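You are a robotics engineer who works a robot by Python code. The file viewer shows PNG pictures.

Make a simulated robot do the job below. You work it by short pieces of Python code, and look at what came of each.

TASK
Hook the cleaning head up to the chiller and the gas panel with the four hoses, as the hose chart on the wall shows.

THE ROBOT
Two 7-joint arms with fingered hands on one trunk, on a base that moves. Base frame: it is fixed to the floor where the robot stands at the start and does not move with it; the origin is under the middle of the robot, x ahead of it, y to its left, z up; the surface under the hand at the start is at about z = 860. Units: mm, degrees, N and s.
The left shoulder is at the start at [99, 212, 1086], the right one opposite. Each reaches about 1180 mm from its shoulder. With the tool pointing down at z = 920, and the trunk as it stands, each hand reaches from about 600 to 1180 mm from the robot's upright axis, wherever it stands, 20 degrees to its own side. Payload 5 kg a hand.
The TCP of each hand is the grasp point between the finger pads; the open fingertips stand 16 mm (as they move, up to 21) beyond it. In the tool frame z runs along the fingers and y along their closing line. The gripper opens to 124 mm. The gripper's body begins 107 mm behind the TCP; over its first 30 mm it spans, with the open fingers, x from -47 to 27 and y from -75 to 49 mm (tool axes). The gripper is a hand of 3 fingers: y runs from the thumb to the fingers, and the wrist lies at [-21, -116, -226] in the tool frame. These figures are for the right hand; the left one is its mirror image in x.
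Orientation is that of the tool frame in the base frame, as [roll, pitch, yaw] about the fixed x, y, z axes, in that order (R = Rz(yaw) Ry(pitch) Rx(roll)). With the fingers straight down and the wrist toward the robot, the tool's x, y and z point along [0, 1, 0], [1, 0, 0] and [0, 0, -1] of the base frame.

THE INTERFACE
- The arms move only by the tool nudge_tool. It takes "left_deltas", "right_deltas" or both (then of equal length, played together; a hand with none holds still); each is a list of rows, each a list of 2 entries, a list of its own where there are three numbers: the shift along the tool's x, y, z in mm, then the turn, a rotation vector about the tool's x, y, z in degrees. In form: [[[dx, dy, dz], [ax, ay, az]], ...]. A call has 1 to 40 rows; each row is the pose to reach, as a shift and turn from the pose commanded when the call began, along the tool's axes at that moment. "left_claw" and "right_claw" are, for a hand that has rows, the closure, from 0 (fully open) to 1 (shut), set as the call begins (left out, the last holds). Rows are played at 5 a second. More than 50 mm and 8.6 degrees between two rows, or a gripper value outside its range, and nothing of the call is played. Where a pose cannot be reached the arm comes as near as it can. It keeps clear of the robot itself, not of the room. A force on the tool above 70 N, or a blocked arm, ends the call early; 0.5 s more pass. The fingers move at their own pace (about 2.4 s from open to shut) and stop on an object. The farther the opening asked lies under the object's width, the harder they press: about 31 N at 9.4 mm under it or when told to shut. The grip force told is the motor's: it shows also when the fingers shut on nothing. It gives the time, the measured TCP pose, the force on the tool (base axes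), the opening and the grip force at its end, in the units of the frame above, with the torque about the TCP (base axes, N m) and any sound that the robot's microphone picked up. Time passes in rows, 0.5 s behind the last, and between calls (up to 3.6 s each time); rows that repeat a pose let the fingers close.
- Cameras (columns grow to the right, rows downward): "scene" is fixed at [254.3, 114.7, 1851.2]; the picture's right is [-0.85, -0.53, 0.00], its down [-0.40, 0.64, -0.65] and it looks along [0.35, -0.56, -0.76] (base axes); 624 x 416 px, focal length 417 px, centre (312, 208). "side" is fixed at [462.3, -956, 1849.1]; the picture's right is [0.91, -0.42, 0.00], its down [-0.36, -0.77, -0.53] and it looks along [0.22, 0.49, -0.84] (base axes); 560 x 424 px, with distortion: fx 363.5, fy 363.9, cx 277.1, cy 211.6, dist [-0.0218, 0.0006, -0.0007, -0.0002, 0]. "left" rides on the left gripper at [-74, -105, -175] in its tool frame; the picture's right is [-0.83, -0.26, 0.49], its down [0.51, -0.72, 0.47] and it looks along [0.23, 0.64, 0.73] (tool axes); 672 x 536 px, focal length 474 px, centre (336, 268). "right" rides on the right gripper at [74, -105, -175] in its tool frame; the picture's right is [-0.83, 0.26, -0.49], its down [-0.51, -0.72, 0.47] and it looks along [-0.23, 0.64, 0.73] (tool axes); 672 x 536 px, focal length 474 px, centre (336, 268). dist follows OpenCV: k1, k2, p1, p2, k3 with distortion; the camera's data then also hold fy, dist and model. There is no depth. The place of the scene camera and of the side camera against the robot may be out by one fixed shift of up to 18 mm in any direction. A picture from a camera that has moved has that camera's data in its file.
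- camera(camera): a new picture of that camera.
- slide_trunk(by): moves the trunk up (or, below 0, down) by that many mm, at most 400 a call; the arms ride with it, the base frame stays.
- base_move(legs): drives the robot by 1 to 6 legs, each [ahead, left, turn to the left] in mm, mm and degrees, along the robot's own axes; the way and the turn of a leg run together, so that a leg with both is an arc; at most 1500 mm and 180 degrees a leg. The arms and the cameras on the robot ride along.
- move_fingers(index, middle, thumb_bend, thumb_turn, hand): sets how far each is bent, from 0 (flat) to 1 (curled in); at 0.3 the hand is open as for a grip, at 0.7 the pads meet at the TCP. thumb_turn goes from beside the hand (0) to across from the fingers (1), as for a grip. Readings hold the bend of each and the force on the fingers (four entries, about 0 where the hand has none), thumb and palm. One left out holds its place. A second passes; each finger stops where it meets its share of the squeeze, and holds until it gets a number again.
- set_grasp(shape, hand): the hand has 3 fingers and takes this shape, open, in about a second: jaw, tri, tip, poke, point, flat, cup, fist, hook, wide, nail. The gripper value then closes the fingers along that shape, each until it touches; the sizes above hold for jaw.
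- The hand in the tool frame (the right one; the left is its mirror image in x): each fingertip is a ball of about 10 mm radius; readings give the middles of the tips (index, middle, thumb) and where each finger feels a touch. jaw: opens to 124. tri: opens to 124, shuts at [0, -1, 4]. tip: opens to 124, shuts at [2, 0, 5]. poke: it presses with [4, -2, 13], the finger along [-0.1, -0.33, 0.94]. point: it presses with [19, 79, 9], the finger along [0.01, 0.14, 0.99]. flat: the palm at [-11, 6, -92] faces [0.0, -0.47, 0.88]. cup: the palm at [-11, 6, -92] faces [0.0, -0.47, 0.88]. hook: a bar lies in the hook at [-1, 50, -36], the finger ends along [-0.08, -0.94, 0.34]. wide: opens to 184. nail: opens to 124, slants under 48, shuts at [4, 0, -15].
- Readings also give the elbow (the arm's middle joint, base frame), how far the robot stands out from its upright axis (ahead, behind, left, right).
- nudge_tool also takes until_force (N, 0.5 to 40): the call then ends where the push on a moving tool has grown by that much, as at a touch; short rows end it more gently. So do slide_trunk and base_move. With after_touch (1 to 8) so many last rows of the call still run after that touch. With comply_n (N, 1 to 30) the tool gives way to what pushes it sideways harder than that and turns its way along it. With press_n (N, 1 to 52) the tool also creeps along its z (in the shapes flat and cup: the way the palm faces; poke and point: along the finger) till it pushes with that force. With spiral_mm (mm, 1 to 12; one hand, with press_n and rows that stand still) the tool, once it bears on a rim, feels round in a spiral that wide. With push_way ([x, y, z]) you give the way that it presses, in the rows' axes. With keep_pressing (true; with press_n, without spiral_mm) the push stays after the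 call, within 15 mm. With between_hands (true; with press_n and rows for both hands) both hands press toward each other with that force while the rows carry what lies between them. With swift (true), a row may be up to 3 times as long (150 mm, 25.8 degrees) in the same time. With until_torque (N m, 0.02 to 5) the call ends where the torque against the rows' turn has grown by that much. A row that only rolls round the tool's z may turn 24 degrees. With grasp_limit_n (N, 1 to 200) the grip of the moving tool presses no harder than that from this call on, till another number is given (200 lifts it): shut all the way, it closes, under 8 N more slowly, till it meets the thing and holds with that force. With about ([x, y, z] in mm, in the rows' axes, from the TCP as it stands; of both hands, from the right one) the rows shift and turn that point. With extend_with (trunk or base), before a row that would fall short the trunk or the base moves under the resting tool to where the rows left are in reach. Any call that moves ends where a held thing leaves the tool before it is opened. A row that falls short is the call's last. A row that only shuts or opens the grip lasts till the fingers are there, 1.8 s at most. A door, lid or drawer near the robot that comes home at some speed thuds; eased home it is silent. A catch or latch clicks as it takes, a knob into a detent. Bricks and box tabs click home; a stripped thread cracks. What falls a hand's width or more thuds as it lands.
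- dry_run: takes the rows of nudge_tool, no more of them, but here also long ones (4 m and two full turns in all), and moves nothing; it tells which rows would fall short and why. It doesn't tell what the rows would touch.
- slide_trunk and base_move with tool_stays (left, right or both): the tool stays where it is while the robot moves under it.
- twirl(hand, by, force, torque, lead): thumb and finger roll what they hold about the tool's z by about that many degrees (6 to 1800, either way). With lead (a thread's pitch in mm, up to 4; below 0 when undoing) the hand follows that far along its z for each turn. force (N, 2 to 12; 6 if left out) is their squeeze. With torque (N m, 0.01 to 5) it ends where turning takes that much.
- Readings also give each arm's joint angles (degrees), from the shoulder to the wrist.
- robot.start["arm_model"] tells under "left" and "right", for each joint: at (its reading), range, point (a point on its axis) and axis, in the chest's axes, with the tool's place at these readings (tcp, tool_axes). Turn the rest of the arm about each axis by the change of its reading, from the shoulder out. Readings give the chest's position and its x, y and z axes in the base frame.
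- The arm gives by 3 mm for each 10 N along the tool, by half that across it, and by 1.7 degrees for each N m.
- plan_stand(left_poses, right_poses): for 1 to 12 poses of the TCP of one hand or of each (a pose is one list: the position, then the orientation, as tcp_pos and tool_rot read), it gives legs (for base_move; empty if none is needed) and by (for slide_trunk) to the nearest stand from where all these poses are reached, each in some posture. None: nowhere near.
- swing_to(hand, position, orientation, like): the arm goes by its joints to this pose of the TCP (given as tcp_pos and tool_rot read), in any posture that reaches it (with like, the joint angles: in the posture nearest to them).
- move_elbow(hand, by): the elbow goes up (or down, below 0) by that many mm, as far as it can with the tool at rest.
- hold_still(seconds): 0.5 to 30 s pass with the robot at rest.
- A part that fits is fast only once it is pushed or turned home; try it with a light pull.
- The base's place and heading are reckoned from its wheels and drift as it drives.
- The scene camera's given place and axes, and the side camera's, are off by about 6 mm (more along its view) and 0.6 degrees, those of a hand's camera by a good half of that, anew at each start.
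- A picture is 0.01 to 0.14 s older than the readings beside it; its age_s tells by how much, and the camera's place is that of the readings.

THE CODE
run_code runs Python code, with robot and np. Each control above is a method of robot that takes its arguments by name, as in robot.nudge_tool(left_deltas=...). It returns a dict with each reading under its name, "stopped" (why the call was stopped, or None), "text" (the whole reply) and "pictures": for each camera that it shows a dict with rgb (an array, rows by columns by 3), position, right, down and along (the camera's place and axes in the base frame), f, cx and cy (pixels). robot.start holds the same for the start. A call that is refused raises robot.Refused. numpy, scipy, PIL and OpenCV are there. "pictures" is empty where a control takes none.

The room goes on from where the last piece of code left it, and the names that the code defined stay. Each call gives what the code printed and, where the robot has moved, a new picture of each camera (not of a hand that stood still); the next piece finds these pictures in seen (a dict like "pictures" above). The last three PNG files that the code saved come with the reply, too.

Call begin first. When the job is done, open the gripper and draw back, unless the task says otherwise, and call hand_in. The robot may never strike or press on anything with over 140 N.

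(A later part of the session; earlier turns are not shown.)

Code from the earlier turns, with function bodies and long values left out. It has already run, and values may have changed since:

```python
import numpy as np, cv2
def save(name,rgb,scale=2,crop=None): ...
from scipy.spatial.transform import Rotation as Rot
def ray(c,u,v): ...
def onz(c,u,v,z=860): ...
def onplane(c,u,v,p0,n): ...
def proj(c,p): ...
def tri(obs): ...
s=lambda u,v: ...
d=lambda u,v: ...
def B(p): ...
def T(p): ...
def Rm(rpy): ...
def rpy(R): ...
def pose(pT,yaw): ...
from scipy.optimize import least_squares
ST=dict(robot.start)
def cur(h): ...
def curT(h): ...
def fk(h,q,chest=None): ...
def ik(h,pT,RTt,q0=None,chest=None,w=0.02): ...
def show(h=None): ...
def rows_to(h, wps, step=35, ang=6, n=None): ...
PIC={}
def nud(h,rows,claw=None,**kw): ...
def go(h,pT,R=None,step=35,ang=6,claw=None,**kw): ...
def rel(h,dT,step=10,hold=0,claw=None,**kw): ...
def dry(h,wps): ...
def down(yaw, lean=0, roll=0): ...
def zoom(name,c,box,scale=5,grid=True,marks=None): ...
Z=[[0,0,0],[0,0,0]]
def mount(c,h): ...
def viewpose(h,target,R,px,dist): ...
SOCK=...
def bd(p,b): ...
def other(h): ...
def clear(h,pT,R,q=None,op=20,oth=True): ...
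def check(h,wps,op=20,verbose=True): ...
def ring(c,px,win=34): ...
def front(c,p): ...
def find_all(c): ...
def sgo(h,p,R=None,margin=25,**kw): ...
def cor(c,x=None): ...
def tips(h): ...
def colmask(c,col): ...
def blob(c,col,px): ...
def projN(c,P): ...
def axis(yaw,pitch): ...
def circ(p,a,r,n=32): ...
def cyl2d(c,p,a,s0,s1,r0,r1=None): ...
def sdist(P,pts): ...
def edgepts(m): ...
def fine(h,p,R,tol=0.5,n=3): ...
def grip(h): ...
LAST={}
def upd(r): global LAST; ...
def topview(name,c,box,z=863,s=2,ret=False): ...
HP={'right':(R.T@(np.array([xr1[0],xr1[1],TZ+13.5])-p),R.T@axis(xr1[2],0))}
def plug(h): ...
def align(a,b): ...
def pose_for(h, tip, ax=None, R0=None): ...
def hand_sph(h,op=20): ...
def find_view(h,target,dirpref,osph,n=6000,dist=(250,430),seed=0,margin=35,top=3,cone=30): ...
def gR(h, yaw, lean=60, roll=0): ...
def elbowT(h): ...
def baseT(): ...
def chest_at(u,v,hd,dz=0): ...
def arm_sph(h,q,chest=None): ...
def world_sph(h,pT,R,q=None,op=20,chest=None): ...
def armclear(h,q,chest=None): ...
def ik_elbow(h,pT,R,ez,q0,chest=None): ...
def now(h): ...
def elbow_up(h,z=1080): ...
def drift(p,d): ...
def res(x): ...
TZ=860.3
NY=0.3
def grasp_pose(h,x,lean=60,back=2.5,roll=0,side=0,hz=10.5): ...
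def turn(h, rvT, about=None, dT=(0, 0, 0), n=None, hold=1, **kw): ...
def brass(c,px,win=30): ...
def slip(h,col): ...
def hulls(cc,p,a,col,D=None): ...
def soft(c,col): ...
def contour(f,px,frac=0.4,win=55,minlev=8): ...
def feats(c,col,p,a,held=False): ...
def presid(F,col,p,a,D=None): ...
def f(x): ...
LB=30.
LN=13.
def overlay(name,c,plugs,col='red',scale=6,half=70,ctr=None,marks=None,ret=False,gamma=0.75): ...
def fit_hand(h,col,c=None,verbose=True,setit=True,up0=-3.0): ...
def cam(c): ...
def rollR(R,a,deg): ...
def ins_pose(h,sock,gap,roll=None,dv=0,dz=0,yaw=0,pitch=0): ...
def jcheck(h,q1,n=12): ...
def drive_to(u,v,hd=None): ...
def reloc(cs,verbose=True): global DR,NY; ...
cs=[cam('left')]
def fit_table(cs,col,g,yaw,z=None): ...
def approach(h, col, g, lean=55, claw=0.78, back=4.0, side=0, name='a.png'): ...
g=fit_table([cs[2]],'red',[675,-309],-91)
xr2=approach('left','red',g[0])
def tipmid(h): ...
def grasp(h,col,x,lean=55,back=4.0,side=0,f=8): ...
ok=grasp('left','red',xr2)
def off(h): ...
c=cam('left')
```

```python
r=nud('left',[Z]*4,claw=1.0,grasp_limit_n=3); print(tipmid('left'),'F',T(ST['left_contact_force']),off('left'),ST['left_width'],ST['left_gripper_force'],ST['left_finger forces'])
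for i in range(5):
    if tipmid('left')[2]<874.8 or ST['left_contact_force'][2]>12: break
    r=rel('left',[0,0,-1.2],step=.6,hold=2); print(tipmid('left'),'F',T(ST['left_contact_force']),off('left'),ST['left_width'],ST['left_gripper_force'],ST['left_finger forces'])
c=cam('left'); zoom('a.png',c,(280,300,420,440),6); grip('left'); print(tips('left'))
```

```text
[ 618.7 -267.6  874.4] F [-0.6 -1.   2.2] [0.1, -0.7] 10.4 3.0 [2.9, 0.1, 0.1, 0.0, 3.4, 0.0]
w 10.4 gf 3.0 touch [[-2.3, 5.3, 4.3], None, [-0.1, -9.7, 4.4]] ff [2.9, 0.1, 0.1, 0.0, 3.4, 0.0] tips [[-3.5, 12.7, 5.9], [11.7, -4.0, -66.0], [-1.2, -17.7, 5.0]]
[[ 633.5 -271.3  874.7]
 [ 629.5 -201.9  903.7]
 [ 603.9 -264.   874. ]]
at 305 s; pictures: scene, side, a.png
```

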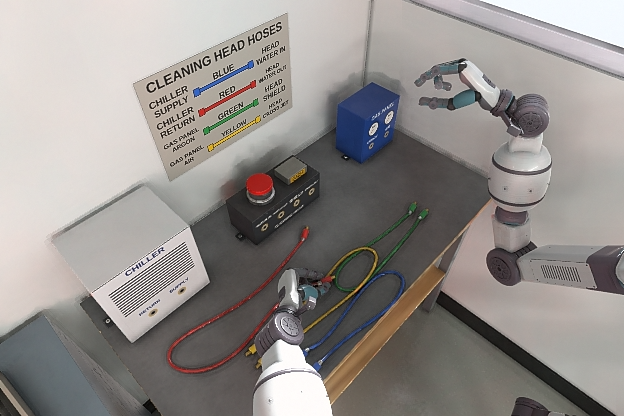

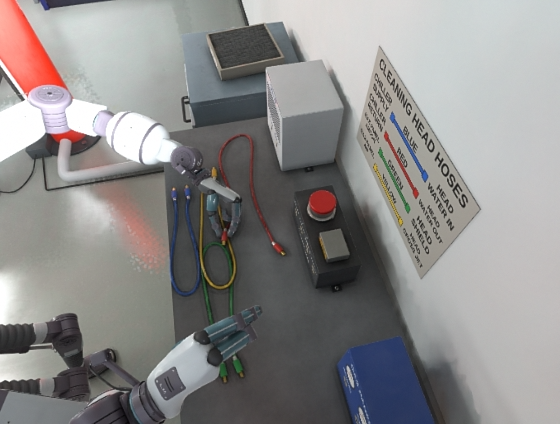

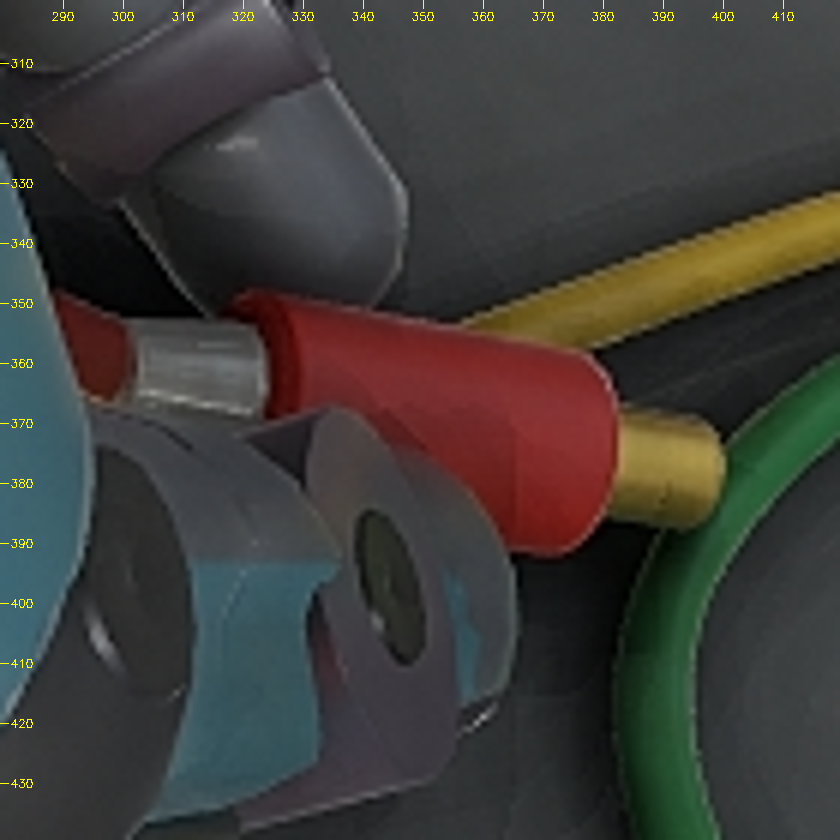

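```python
def st(h): print('mid',tipmid(h),'F',T(ST[h+'_contact_force']),'off',off(h),'w',ST[h+'_width'],'gf',ST[h+'_gripper_force'],ST[h+'_finger forces'][0],ST[h+'_finger forces'][4])
nud('left',[Z]*3,claw=1.0,grasp_limit_n=14); st('left')
rel('left',[0,0,12],step=3); st('left')
nud('left',[Z]*4,claw=1.0,grasp_limit_n=31); st('left')
rel('left',[40,0,6],step=6); st('left')
p,R=curT('left'); ft=np.array(ST['left_fingertips']); a0=np.array([-0.5,-0.08,0.86]); a0/=np.linalg.norm(a0)
HP['left']=((ft[0]+ft[2])/2+6*a0,a0)
c,p,a,pts=fit_hand('left','red',up0=-0.5)
upd(robot.hold_still(seconds=8)); st('left')
c,p,a,pts=fit_hand('left','red',up0=-0.5)
overlay('a.png',c,[(p,a)],half=60,scale=7)
```

```text
mid [ 619.4 -266.5  873.8] F [-0.6 -0.2  1.8] off [-0.6, -0.2] w 9.1 gf 6.1 5.1 6.1
mid [ 619.9 -266.2  886.4] F [0.4 0.6 0.1] off [-0.5, -1.0] w 8.8 gf 5.9 5.6 5.6
mid [ 619.9 -265.6  886.7] F [-0.2  0.7 -0.6] off [-1.2, -0.7] w 8.5 gf 13.9 13.2 13.1
mid [ 659.7 -265.5  890.9] F [ 0.4  0.6 -0.4] off [-0.6, 0.1] w 8.6 gf 13.9 13.2 13.1
in hand [-4.5 -4.  12.3] [-0.459, -0.129, 0.879] ahead 9.0 side -0.5 up -1.5 | yaw -107.8 pitch -7.2 tip [ 648.  -300.1  884.9] res 0.15 89 61
mid [ 660.3 -266.3  891.1] F [-0.3 -0.3 -0.2] off [-0.4, -1.3] w 7.6 gf 14.0 12.5 12.4
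in hand [-3.9 -3.3 12.9] [-0.454, -0.116, 0.884] ahead 8.5 side -0.7 up -2.4 | yaw -107.1 pitch -7.6 tip [ 649.  -300.4  883.9] res 0.15 86 60
at 318 s; pictures: scene, left, side, a.png
```

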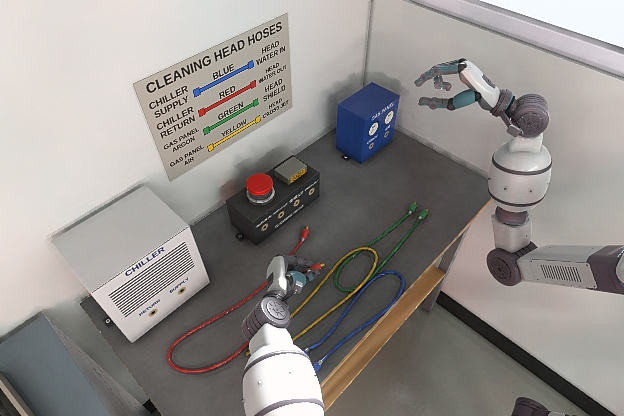

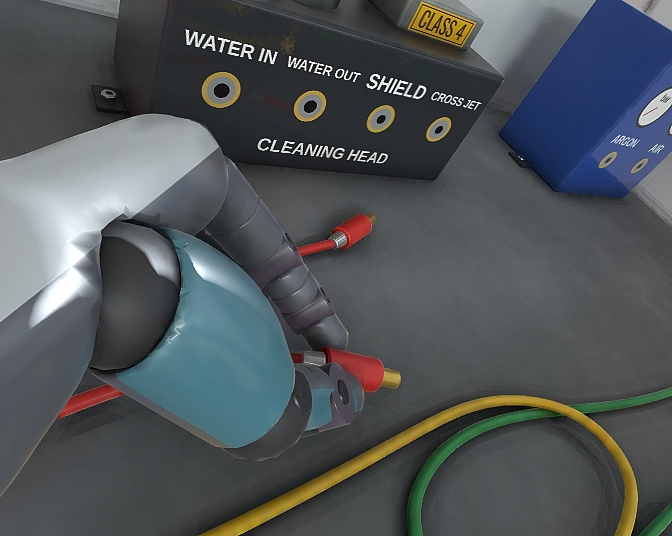

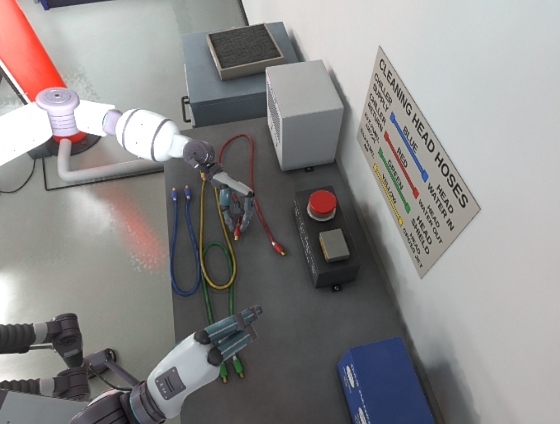

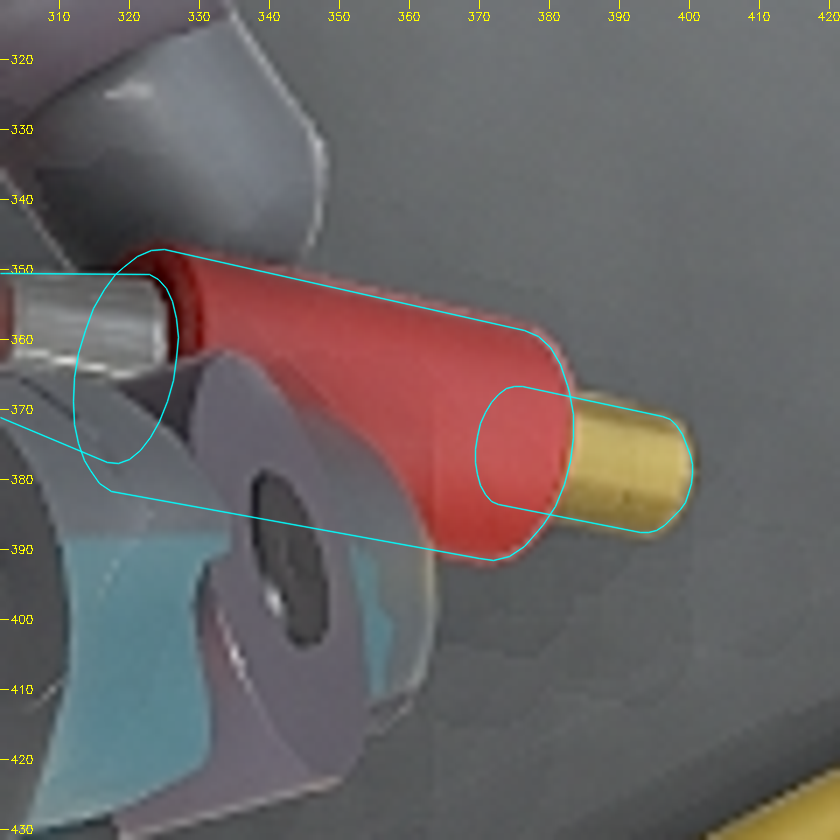

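```python
def carry_pose(h,centre,yaw,pitch=0,roll=None):
    ax=axis(yaw,pitch); p,R=pose_for(h,[0,0,0],ax)
    if roll is not None:
        lf=np.cross([0,0,1],ax); lf/=np.linalg.norm(lf); upv=np.cross(ax,lf)
        y=R[:,1]*(1 if h=='left' else -1); r0=np.degrees(np.arctan2(y@upv,y@lf)); R=rollR(R,ax,roll-r0)
    return np.array(centre,float)-R@HP[h][0],R
def held(h): return ST[h+'_width']>4 and LAST.get(h+'_touch') is not None
path=[([670,-270,912],-95),([690,-200,912],-70),([700,-110,912],-55)]
w=[carry_pose('left',p_,y,-3) for p_,y in path]
check('left',w,op=10)
for pw,Rw in w:
    r=go('left',pw,Rw,step=12,ang=4); st('left')
    if r['stopped'] or not held('left'): break
    c,p,a,pts=fit_hand('left','red',up0=-1); print(now('left'),ST['left_joint angles'])
overlay('a.png',c,[(p,a)],half=60,scale=7)
```

```text
[ 672.9 -256.8  915.1] ikerr 0.0 q [107.  44. -95.  90. 125. -17.  23.] [(43, 'f', 'table'), (67, 'p', 'table'), (89, 'w', 'table')]
[ 687.1 -186.8  915.1] ikerr 0.0 q [ 85.  48. -65. 101.  45. -29.  97.] [(43, 'f', 'table'), (67, 'p', 'table'), (89, 'w', 'table')]
[693.7 -98.  915.1] ikerr 0.0 q [ 77.  50. -56. 102.  29. -37. 112.] [(43, 'f', 'table'), (67, 'p', 'table'), (89, 'w', 'table')]
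mid [ 670.7 -260.6  915.9] F [ 0.3  0.5 -0.6] off [-0.8, -2.0] w 7.6 gf 14.4 12.5 12.6
in hand [-5.3 -2.7 13.6] [-0.451, -0.116, 0.885] ahead 9.7 side 0.0 up -1.5 | yaw -95.2 pitch -3.1 tip [ 667.3 -298.   912.4] res 0.16 87 60
[(44, 'f', 'table'), (68, 'p', 'table'), (89, 'w', 'table')] [106.4, 44.7, -93.1, 90.6, 123.9, -18.0, 23.9]
mid [ 686.9 -192.1  914.2] F [0.7 0.1 0.7] off [-0.1, -1.4] w 8.6 gf 14.3 13.8 13.9
in hand [-3.8 -4.5 12.2] [-0.442, -0.13, 0.888] ahead 8.9 side -0.8 up -1.5 | yaw -70.9 pitch -3.7 tip [ 698.1 -227.2  910.4] res 0.13 90 60
[(42, 'f', 'table'), (67, 'p', 'table'), (89, 'w', 'table')] [140.3, 36.3, -144.4, 100.7, 143.0, 22.2, 40.4]
mid [ 694.7 -102.8  914. ] F [0.2 0.  0.1] off [0.1, -1.1] w 7.6 gf 13.9 12.6 12.6
in hand [-4.4 -3.8 14.6] [-0.458, -0.094, 0.884] ahead 10.5 side -0.3 up -2.8 | yaw -53.7 pitch -2.8 tip [ 717.1 -134.   909.4] res 0.24 90 60
[(42, 'f', 'table'), (66, 'p', 'table'), (88, 'w', 'table')] [141.4, 39.6, -147.0, 102.1, 161.4, 30.1, 28.8]
at 323 s; pictures: scene, left, side, a.png
```

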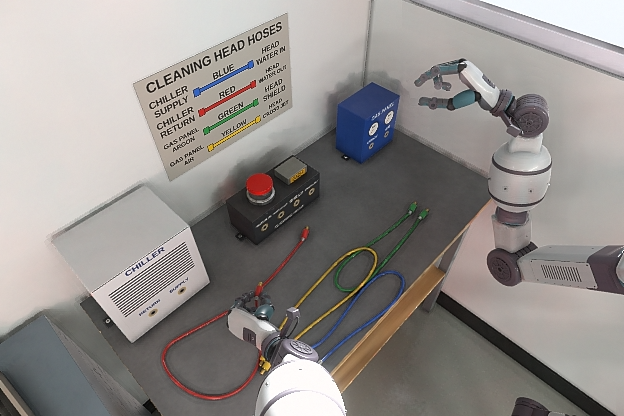

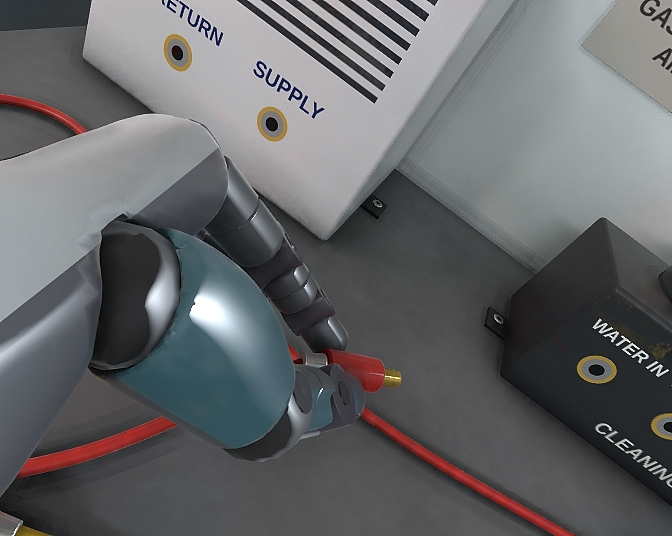

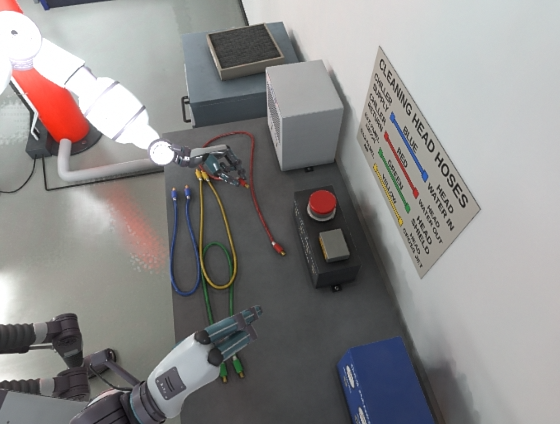

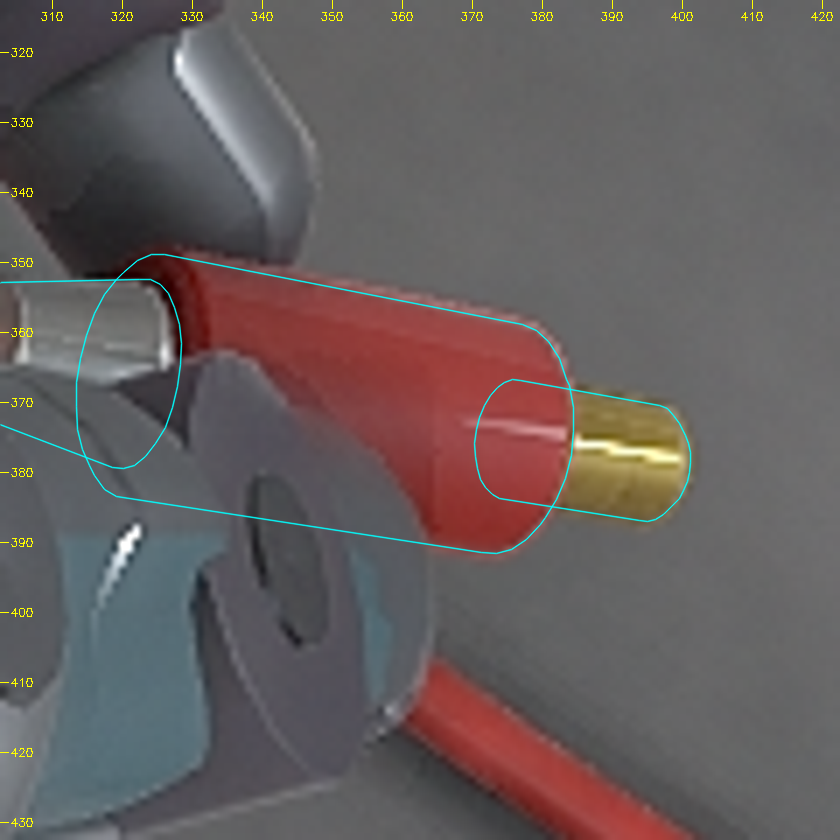

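```python
path=[([720,0,915],-45),([745,80,915],-25),([775,108,917],0),([826,108,917],0)]
w=[carry_pose('left',p_,y,-3) for p_,y in path]
check('left',w,op=10); dry('left',w)
print(elbowT('left'))
topview('a.png',cam('scene'),(430,880,-500,300),863,1.6)
```

```text
[711.   12.4 918.6] ikerr 2.3 q [ 141.   45. -147.   96.  164.   27.   27.] [(43, 'f', 'table'), (68, 'p', 'table'), (89, 'w', 'table')]
[732.3  88.6 918.6] ikerr 54.1 q [ 136.   45. -147.   90.  164.   37.   35.] [(46, 'f', 'table'), (71, 'p', 'table'), (93, 'w', 'table')]
[759.9 110.4 920.6] ikerr 99.0 q [ 67.  23. -22.  87. 164.  71. -57.] [(17, 'fore', 'table'), (48, 'f', 'table'), (69, 'f', 'chiller')]
[810.9 110.4 920.6] ikerr 0.0 q [ 72.  20. -23.  77. 163.  67. -56.] [(10, 'fore', 'table'), (44, 'f', 'chiller'), (48, 'f', 'table')]
8 rows: left hand would fall short: row 3, 4, 5, 6, 7, 8 (row 3: joint 3, 5 at its end (1 is at the shoulder); short by 40.0 mm and 11.0 degrees; another posture of the arm reaches the last pose; with extend_with the robot looks for a place from which the rows are in reach)
left fingertips at the last pose, as now bent (base frame): [[822.0, -64.0, 921.0], [748.0, -67.0, 947.0], [816.0, -91.0, 921.0]]
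[ 194.3  140.8 1318.5]
at 323 s; pictures: scene, side, a.png
```

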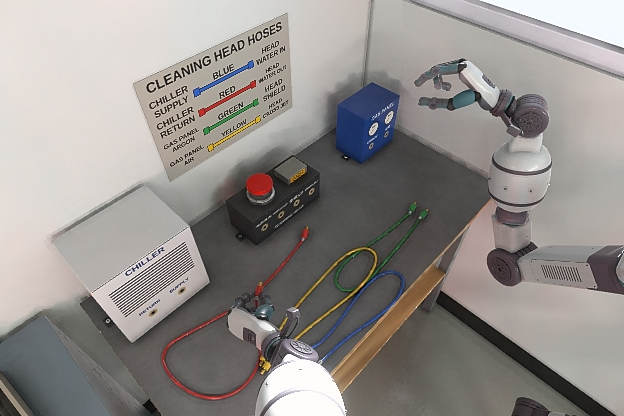

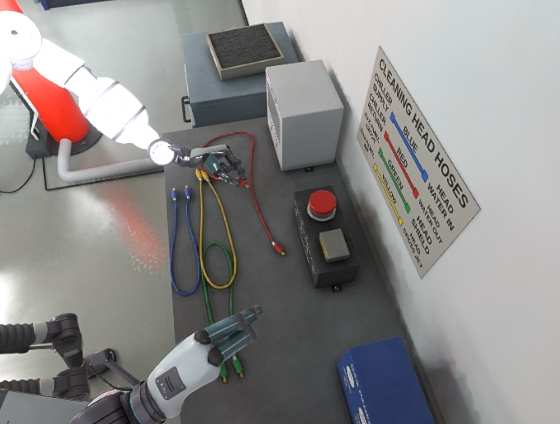

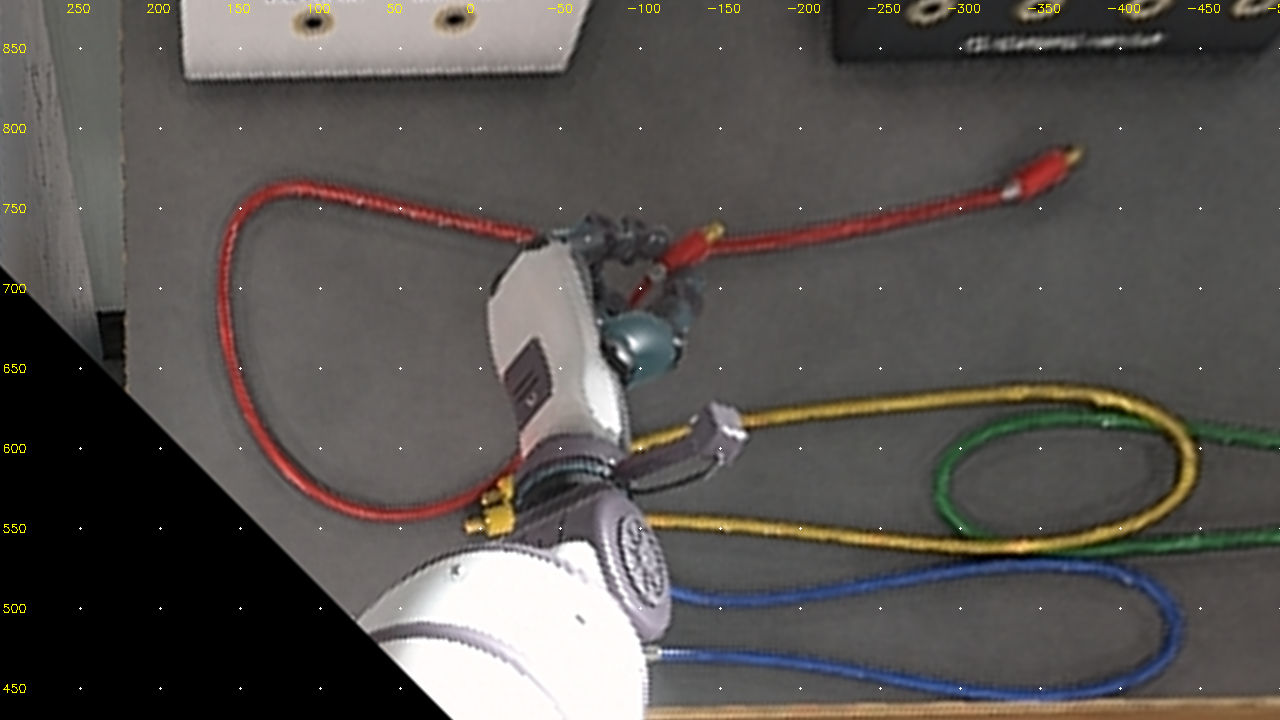

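```python
for p_,y in [([700,-140,920],-75),([695,-165,920],-92)]:
    pw,Rw=carry_pose('left',p_,y,-3); r=go('left',pw,Rw,step=10,ang=3); st('left'); print(ST['left_joint angles'],elbowT('left'),now('left'))
c,p,a,pts=fit_hand('left','red',up0=-1)
```

```text
mid [ 696.7 -130.3  923.1] F [ 1.   0.  -0.6] off [0.2, 0.7] w 7.5 gf 14.3 13.9 13.9
[124.3, 49.4, -118.9, 92.2, 132.5, 0.1, 31.7] [ 153.4  185.2 1215.6] [(51, 'f', 'table'), (77, 'p', 'table'), (99, 'w', 'table')]
mid [ 698.1 -153.5  923.1] F [ 0.2 -0.3 -1.1] off [-0.3, 0.9] w 8.0 gf 13.5 13.7 13.9
[103.4, 47.3, -86.8, 80.6, 136.1, -27.9, 8.5] [ 158.9  171.  1109. ] [(51, 'f', 'table'), (76, 'p', 'table'), (97, 'w', 'table')]
in hand [-5.2 -3.4 14.3] [-0.448, -0.101, 0.888] ahead 10.6 side -0.2 up -1.3 | yaw -92.5 pitch -3.3 tip [ 696.1 -191.9  919.7] res 0.41 113 59
at 327 s; pictures: scene, left, side
```

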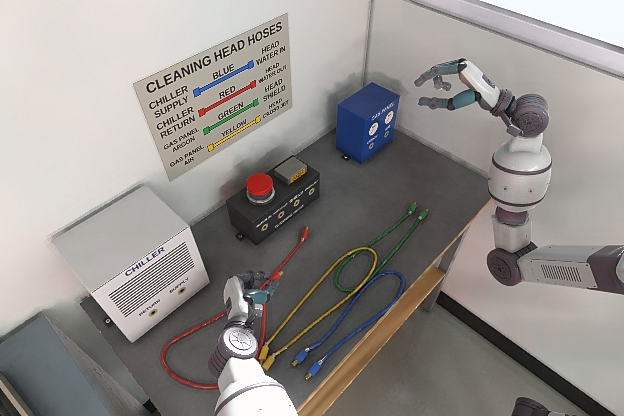

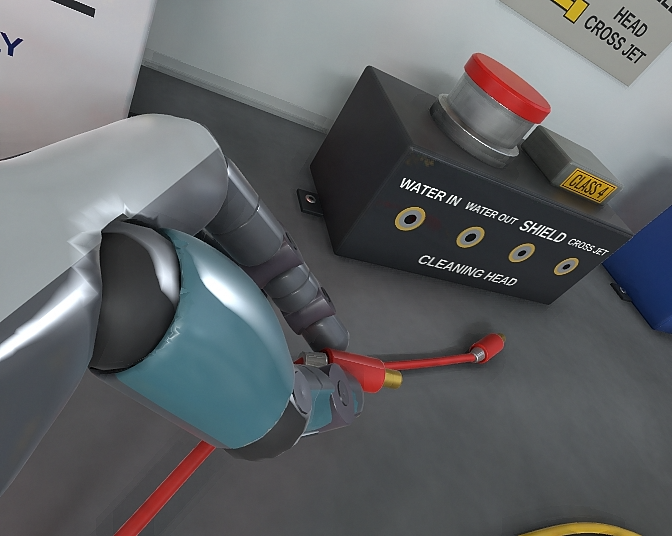

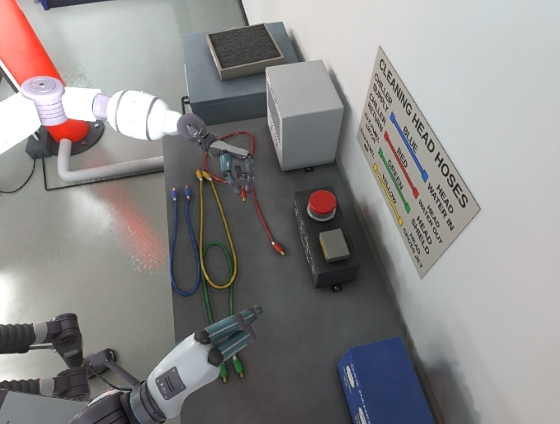

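```python
def elbow_to(h,z,tol=25):
    e=elbowT(h)[2]
    if abs(e-z)>tol: upd(robot.move_elbow(hand=h,by=float(z-e)))
for p_,y,ro in [([700,-150,920],-85,-18),([705,-120,920],-70,-18),([710,-70,920],-58,-15),([725,0,920],-45,-10),([745,70,920],-25,-5)]:
    elbow_to('left',1010)
    pw,Rw=carry_pose('left',p_,y,-3,ro); r=go('left',pw,Rw,step=12,ang=4); st('left'); print(ST['left_joint angles'],elbowT('left'),now('left'))
    if r['stopped'] or not held('left') or ST['left_joint angles'][5]>-8 or now('left')[0][0]<20: break
c,p,a,pts=fit_hand('left','red',up0=-1)
overlay('a.png',c,[(p,a)],half=60,scale=7)
```

```text
mid [ 699.4 -140.5  920.8] F [-1.  -0.4  0.8] off [0.8, -1.0] w 8.1 gf 13.4 13.8 13.7
[91.8, 44.8, -63.7, 81.6, 99.4, -45.1, 48.1] [ 150.4  156.3 1046.7] [(45, 'f', 'table'), (66, 'p', 'table'), (97, 'p', 'chiller')]
mid [ 704.  -107.3  923.1] F [ 0.6 -0.8  0.3] off [1.3, -1.4] w 7.9 gf 13.8 13.9 13.6
[83.6, 46.7, -54.0, 88.8, 77.8, -43.4, 71.3] [ 115.   162.  1016.2] [(47, 'f', 'table'), (67, 'p', 'table'), (105, 'fore', 'table')]
mid [704.3 -63.  921.8] F [ 1.  -0.6  0. ] off [1.0, -1.8] w 7.7 gf 14.3 14.0 13.5
[81.2, 50.4, -53.6, 93.9, 59.7, -40.2, 91.3] [  86.   179.2 1015.1] [(46, 'f', 'table'), (68, 'p', 'table'), (109, 'fore', 'table')]
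mid [718.6   6.  923.3] F [0.1 0.2 0.4] off [2.0, -0.7] w 7.8 gf 14.4 14.0 13.9
[77.3, 51.1, -49.2, 94.4, 40.9, -41.0, 107.0] [  69.4  180.5 1002.1] [(49, 'f', 'table'), (72, 'p', 'table'), (105, 'fore', 'table')]
mid [736.1  76.9 920.4] F [-0.  -0.3  0.1] off [-1.2, 0.2] w 6.8 gf 13.7 14.2 14.4
[72.9, 46.5, -43.1, 93.9, 14.6, -52.8, 126.4] [ 78.4 156.7 967.3] [(48, 'f', 'table'), (72, 'p', 'table'), (83, 'fore', 'table')]
in hand [-4.1 -3.1 13.5] [-0.438, -0.144, 0.888] ahead 9.6 side -0.0 up -1.4 | yaw -27.3 pitch -3.1 tip [769.3  59.5 916.9] res 0.17 84 61
at 337 s; pictures: scene, left, side, a.png
```

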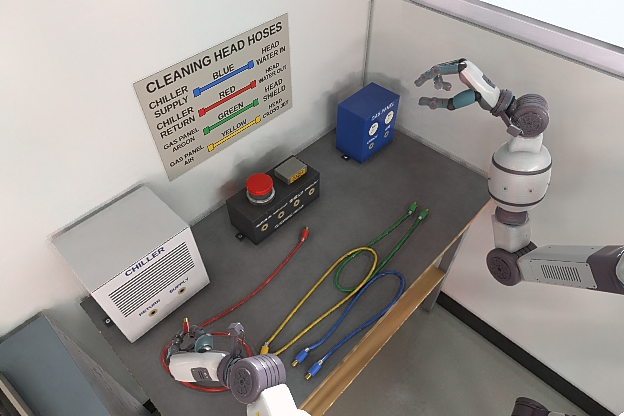

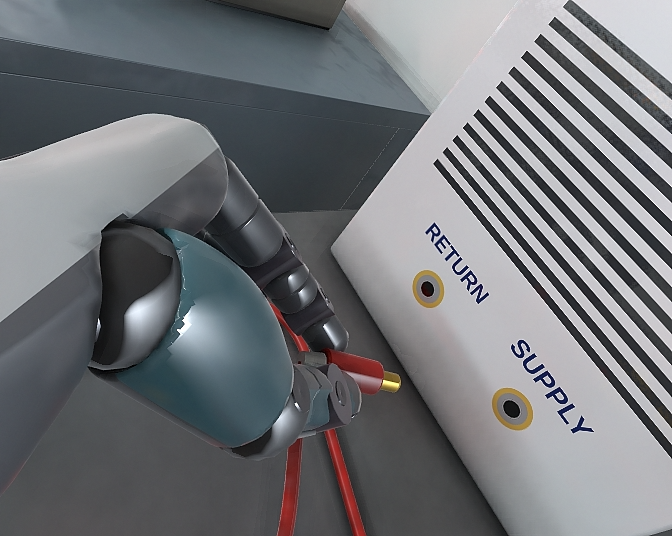

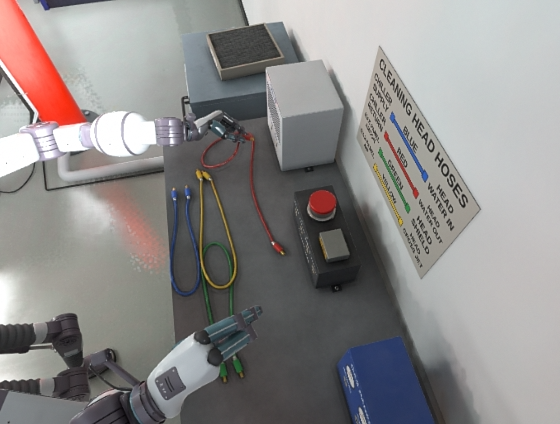

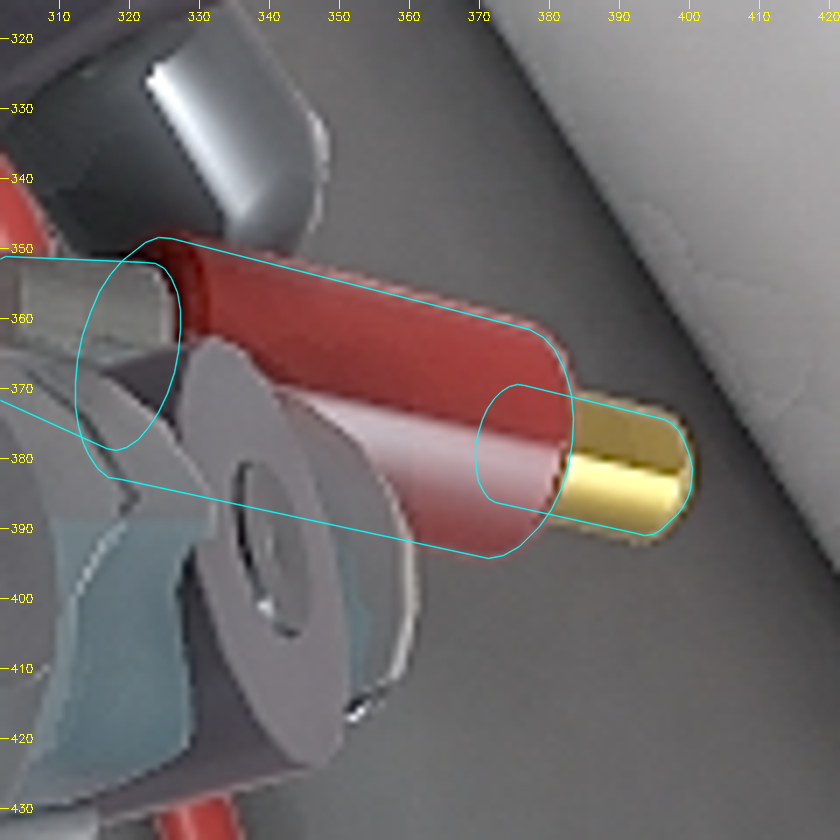

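```python
def sock_now(c,k):
    cc=cor(c); f=ring(c,projN(cc,[SOCK[k]])[0],40)
    if f is None: print('ring not found'); return None
    p=T(onplane(cc,f[0],f[1],B(SOCK[k]),B(axis(NY,0)))); d=p-SOCK[k]; SOCK[k]=p
    print(k,'socket',p,'moved',d,'dia px %.1f -> mm %.1f'%(f[2],f[2]*((B(p)-cc['position'])@cc['along'])/cc['f'])); return p
PB_=-2.0
def lineup(h,col,k,gap,roll=None,n=1,step=8):
    for i in range(n):
        pw,Rw=ins_pose(h,k,gap,roll,pitch=PB_); r=go(h,pw,Rw,step=step,ang=3)
        if r['stopped']: return None
        c,p,a,pts=fit_hand(h,col,up0=-1); sock_now(c,k); print('  tip-sock',p+a*(LB/2+LN)-SOCK[k],'off',off(h),'w',ST[h+'_width'],now(h)[:2])
    return c,p,a
elbow_to('left',1050)
o=lineup('left','red','return',25,-3)
o=lineup('left','red','return',8,None)
c,p,a=o
overlay('a.png',c,[(p,a)],half=60,scale=7,marks=list(projN(cor(c),[SOCK['return'],p+a*(LB/2+LN)])),ctr=(385,372))
```

```text
in hand [-4.  -3.5 14.3] [-0.419, -0.179, 0.89] ahead 10.7 side 0.3 up -1.1 | yaw -1.2 pitch -3.1 tip [814.4 105.1 915.4] res 0.23 87 62
return socket [839.2 103.8 917.4] moved [ 0.  -3.2  0.5] dia px 47.8 -> mm 24.2
  tip-sock [-24.8   1.3  -2. ] off [1.0, -0.7] w 5.1 [(48, 'f', 'table'), (57, 'f', 'chiller')]
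in hand [-3.9 -4.2 14.3] [-0.452, -0.203, 0.869] ahead 10.8 side -0.1 up -1.5 | yaw -1.2 pitch 0.4 tip [831.1 101.1 918.4] res 0.80 87 114
ring not found
  tip-sock [-8.  -2.6  1.1] off [-0.4, -0.1] w 5.1 [(40, 'f', 'chiller'), (49, 'f', 'table')]
at 342 s; pictures: scene, left, side, a.png
```

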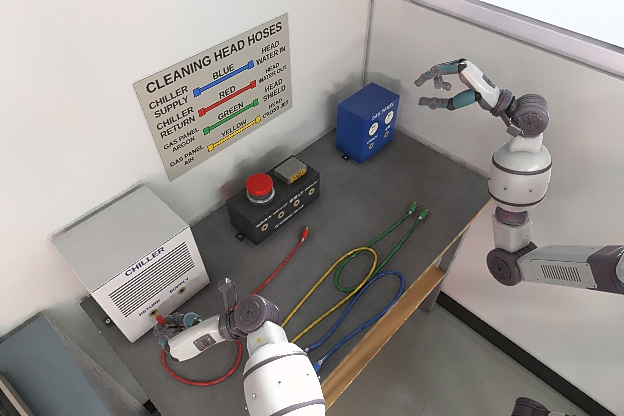

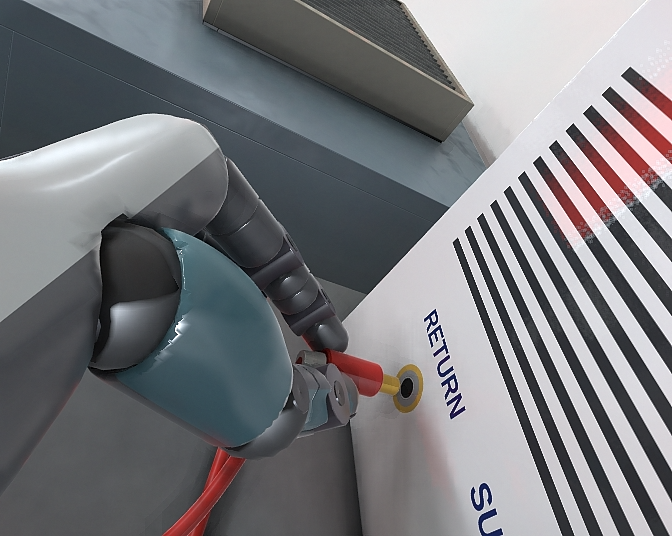

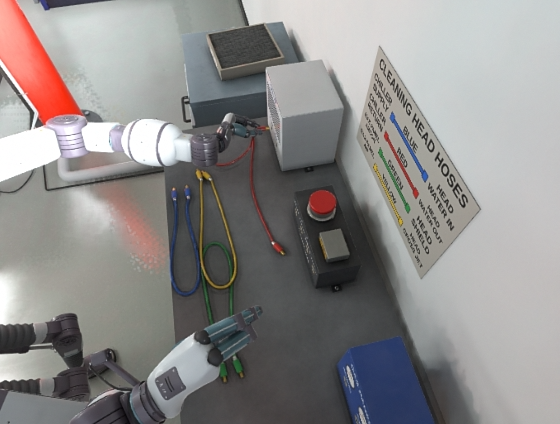

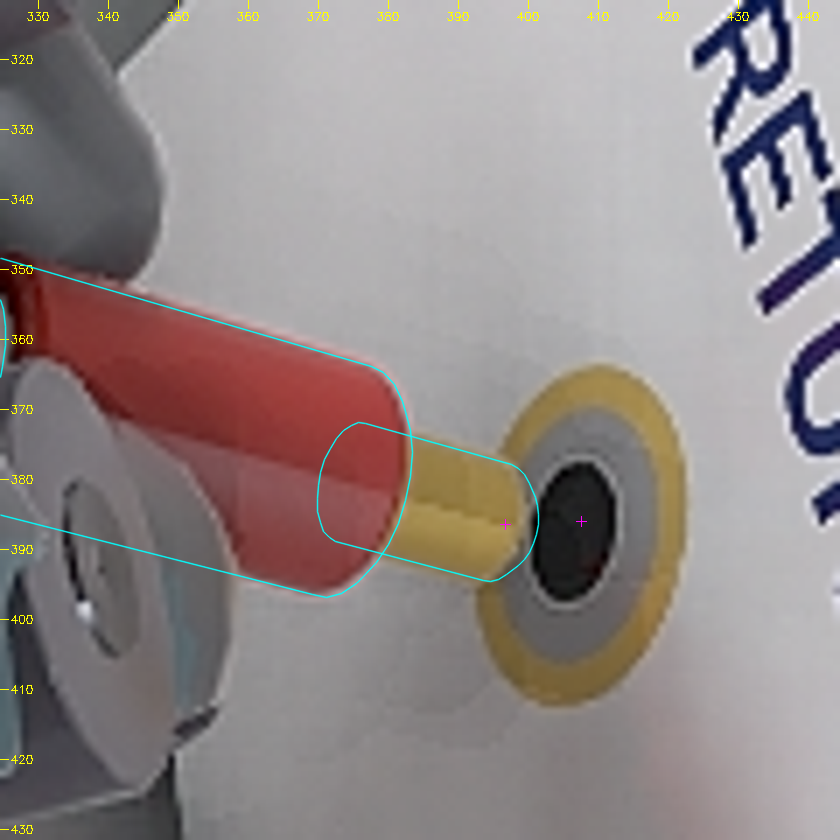

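```python
ax=axis(NY,0)
rel('left',[1,1.2,0.3],step=2)
p0=curT('left')[0]
r=rel('left',ax*22,step=1.2,until_force=8); st('left'); print(curT('left')[0]-p0,[l for l in r['text'].split('\n') if 'sound' in l or 'click' in l])
c=cam('left'); zoom('a.png',c,(300,320,440,440),7)
print(r['text'][-400:])
```

```text
STOPPED: stopped in row 14 (left hand): the force on the tool changed by as much as was asked; the commanded pose now lies on the row's line, as far along as the tool got
mid [802.  104.9 919.7] F [-2.3  0.6  0. ] off [-1.3, 1.0] w 4.0 gf 30.8 32.0 32.0
[9.8 0.2 1.1] []
p): [-399.0, 165.0]
robot x, y, heading: [-226.6, -407.5, -0.1]
stands out: [1049.0, 272.0, 560.0, 513.0]
chest position: [-163.0, -407.3, 1213.6]
chest axes: [[0.8682, -0.0015, -0.4963], [0.0017, 1.0, -0.0001], [0.4963, -0.0007, 0.8682]]
stopped in row 14 (left hand): the force on the tool changed by as much as was asked; the commanded pose now lies on the row's line, as far along as the tool got
at 345 s; pictures: scene, left, side, a.png
```

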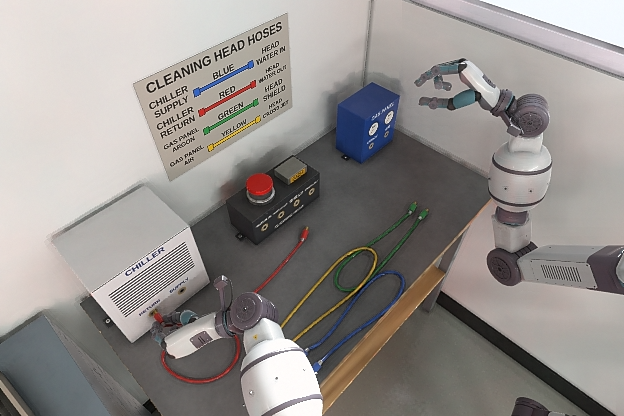

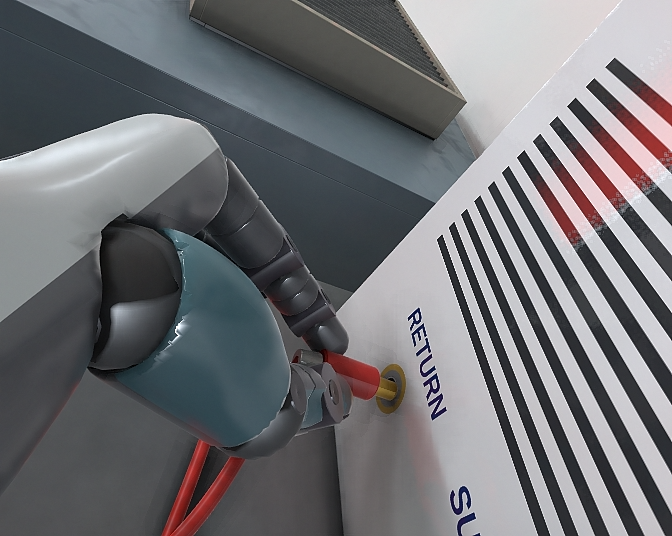

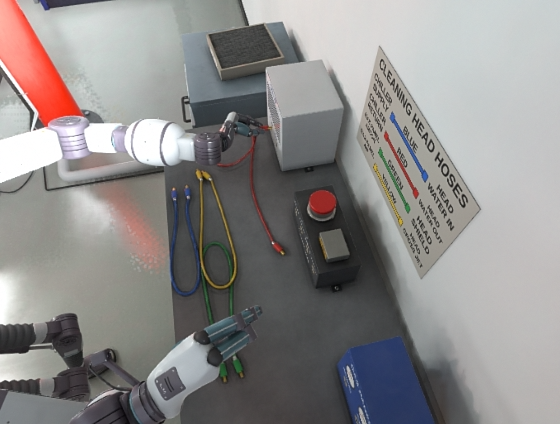

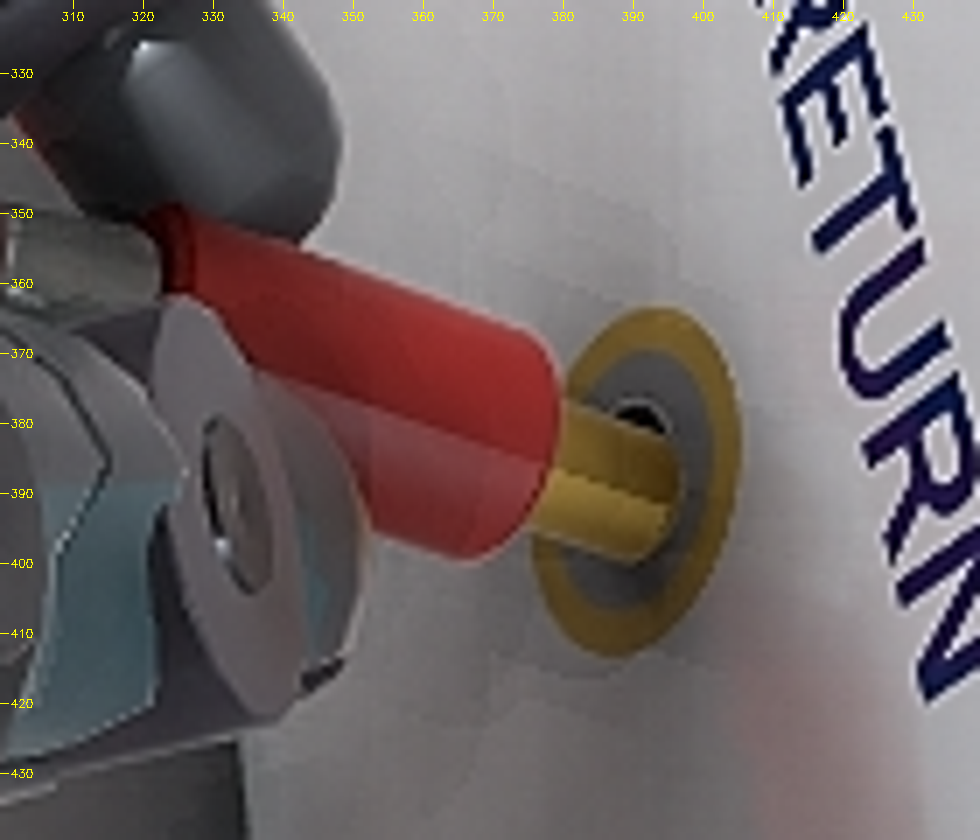

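```python
_feats=feats
def fit_body(h,col,c=None,**kw):
    global feats
    feats=lambda c,col,p,a,held=False:(lambda F:(F[0],F[1],np.zeros((0,2))))(_feats(c,col,p,a,held))
    try: return fit_hand(h,col,c,**kw)
    finally: feats=_feats
c,p,a,pts=fit_body('left','red',up0=-1)
cc=cor(c); pl=lambda u,v:T(onplane(cc,u,v,B(SOCK['return']),B(ax)))
d=pl(390.5,387.7)-pl(391,390.8); print('shift',d,'hole',pl(390.5,387.7))
overlay('a.png',c,[(p,a)],half=60,scale=7,ctr=(375,372))
tip=p+a*(LB/2+LN); want=axis(NY,PB_); rv=Rot.from_matrix(align(a,want)).as_rotvec(degrees=True); print('rv',rv)
if np.linalg.norm(rv)<14:
    turn('left',rv,about=tip,dT=d-ax*0.5,n=4,hold=0); st('left')
    p0=curT('left')[0]
    r=rel('left',ax*16,step=1.2,until_force=10); st('left'); print(curT('left')[0]-p0)
    c=cam('left'); zoom('b.png',c,(300,320,440,440),7)
```

```text
in hand [-1.8 -3.6 14.3] [-0.387, -0.202, 0.9] ahead 10.7 side -0.0 up -1.5 | yaw -1.4 pitch -3.7 tip [840.5 103.8 915.7] res 0.14 90 0
shift [-0.   1.6  0.1] hole [839.2 104.  917.3]
rv [ 0.1 -1.7  1.9]
mid [803.7 105.6 919.3] F [-1.3  0.3 -1.3] off [-0.0, 0.8] w 3.6 gf 13.9 27.0 27.6
STOPPED: stopped in row 11 (left hand): the force on the tool changed by as much as was asked; the commanded pose now lies on the row's line, as far along as the tool got
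mid [810.5 104.9 918.4] F [-5.  -0.4 -1.6] off [-1.9, 1.3] w 3.9 gf 31.0 32.4 33.0
[ 6.9 -1.9 -1.6]
at 349 s; pictures: scene, left, side, a.png, b.png
```

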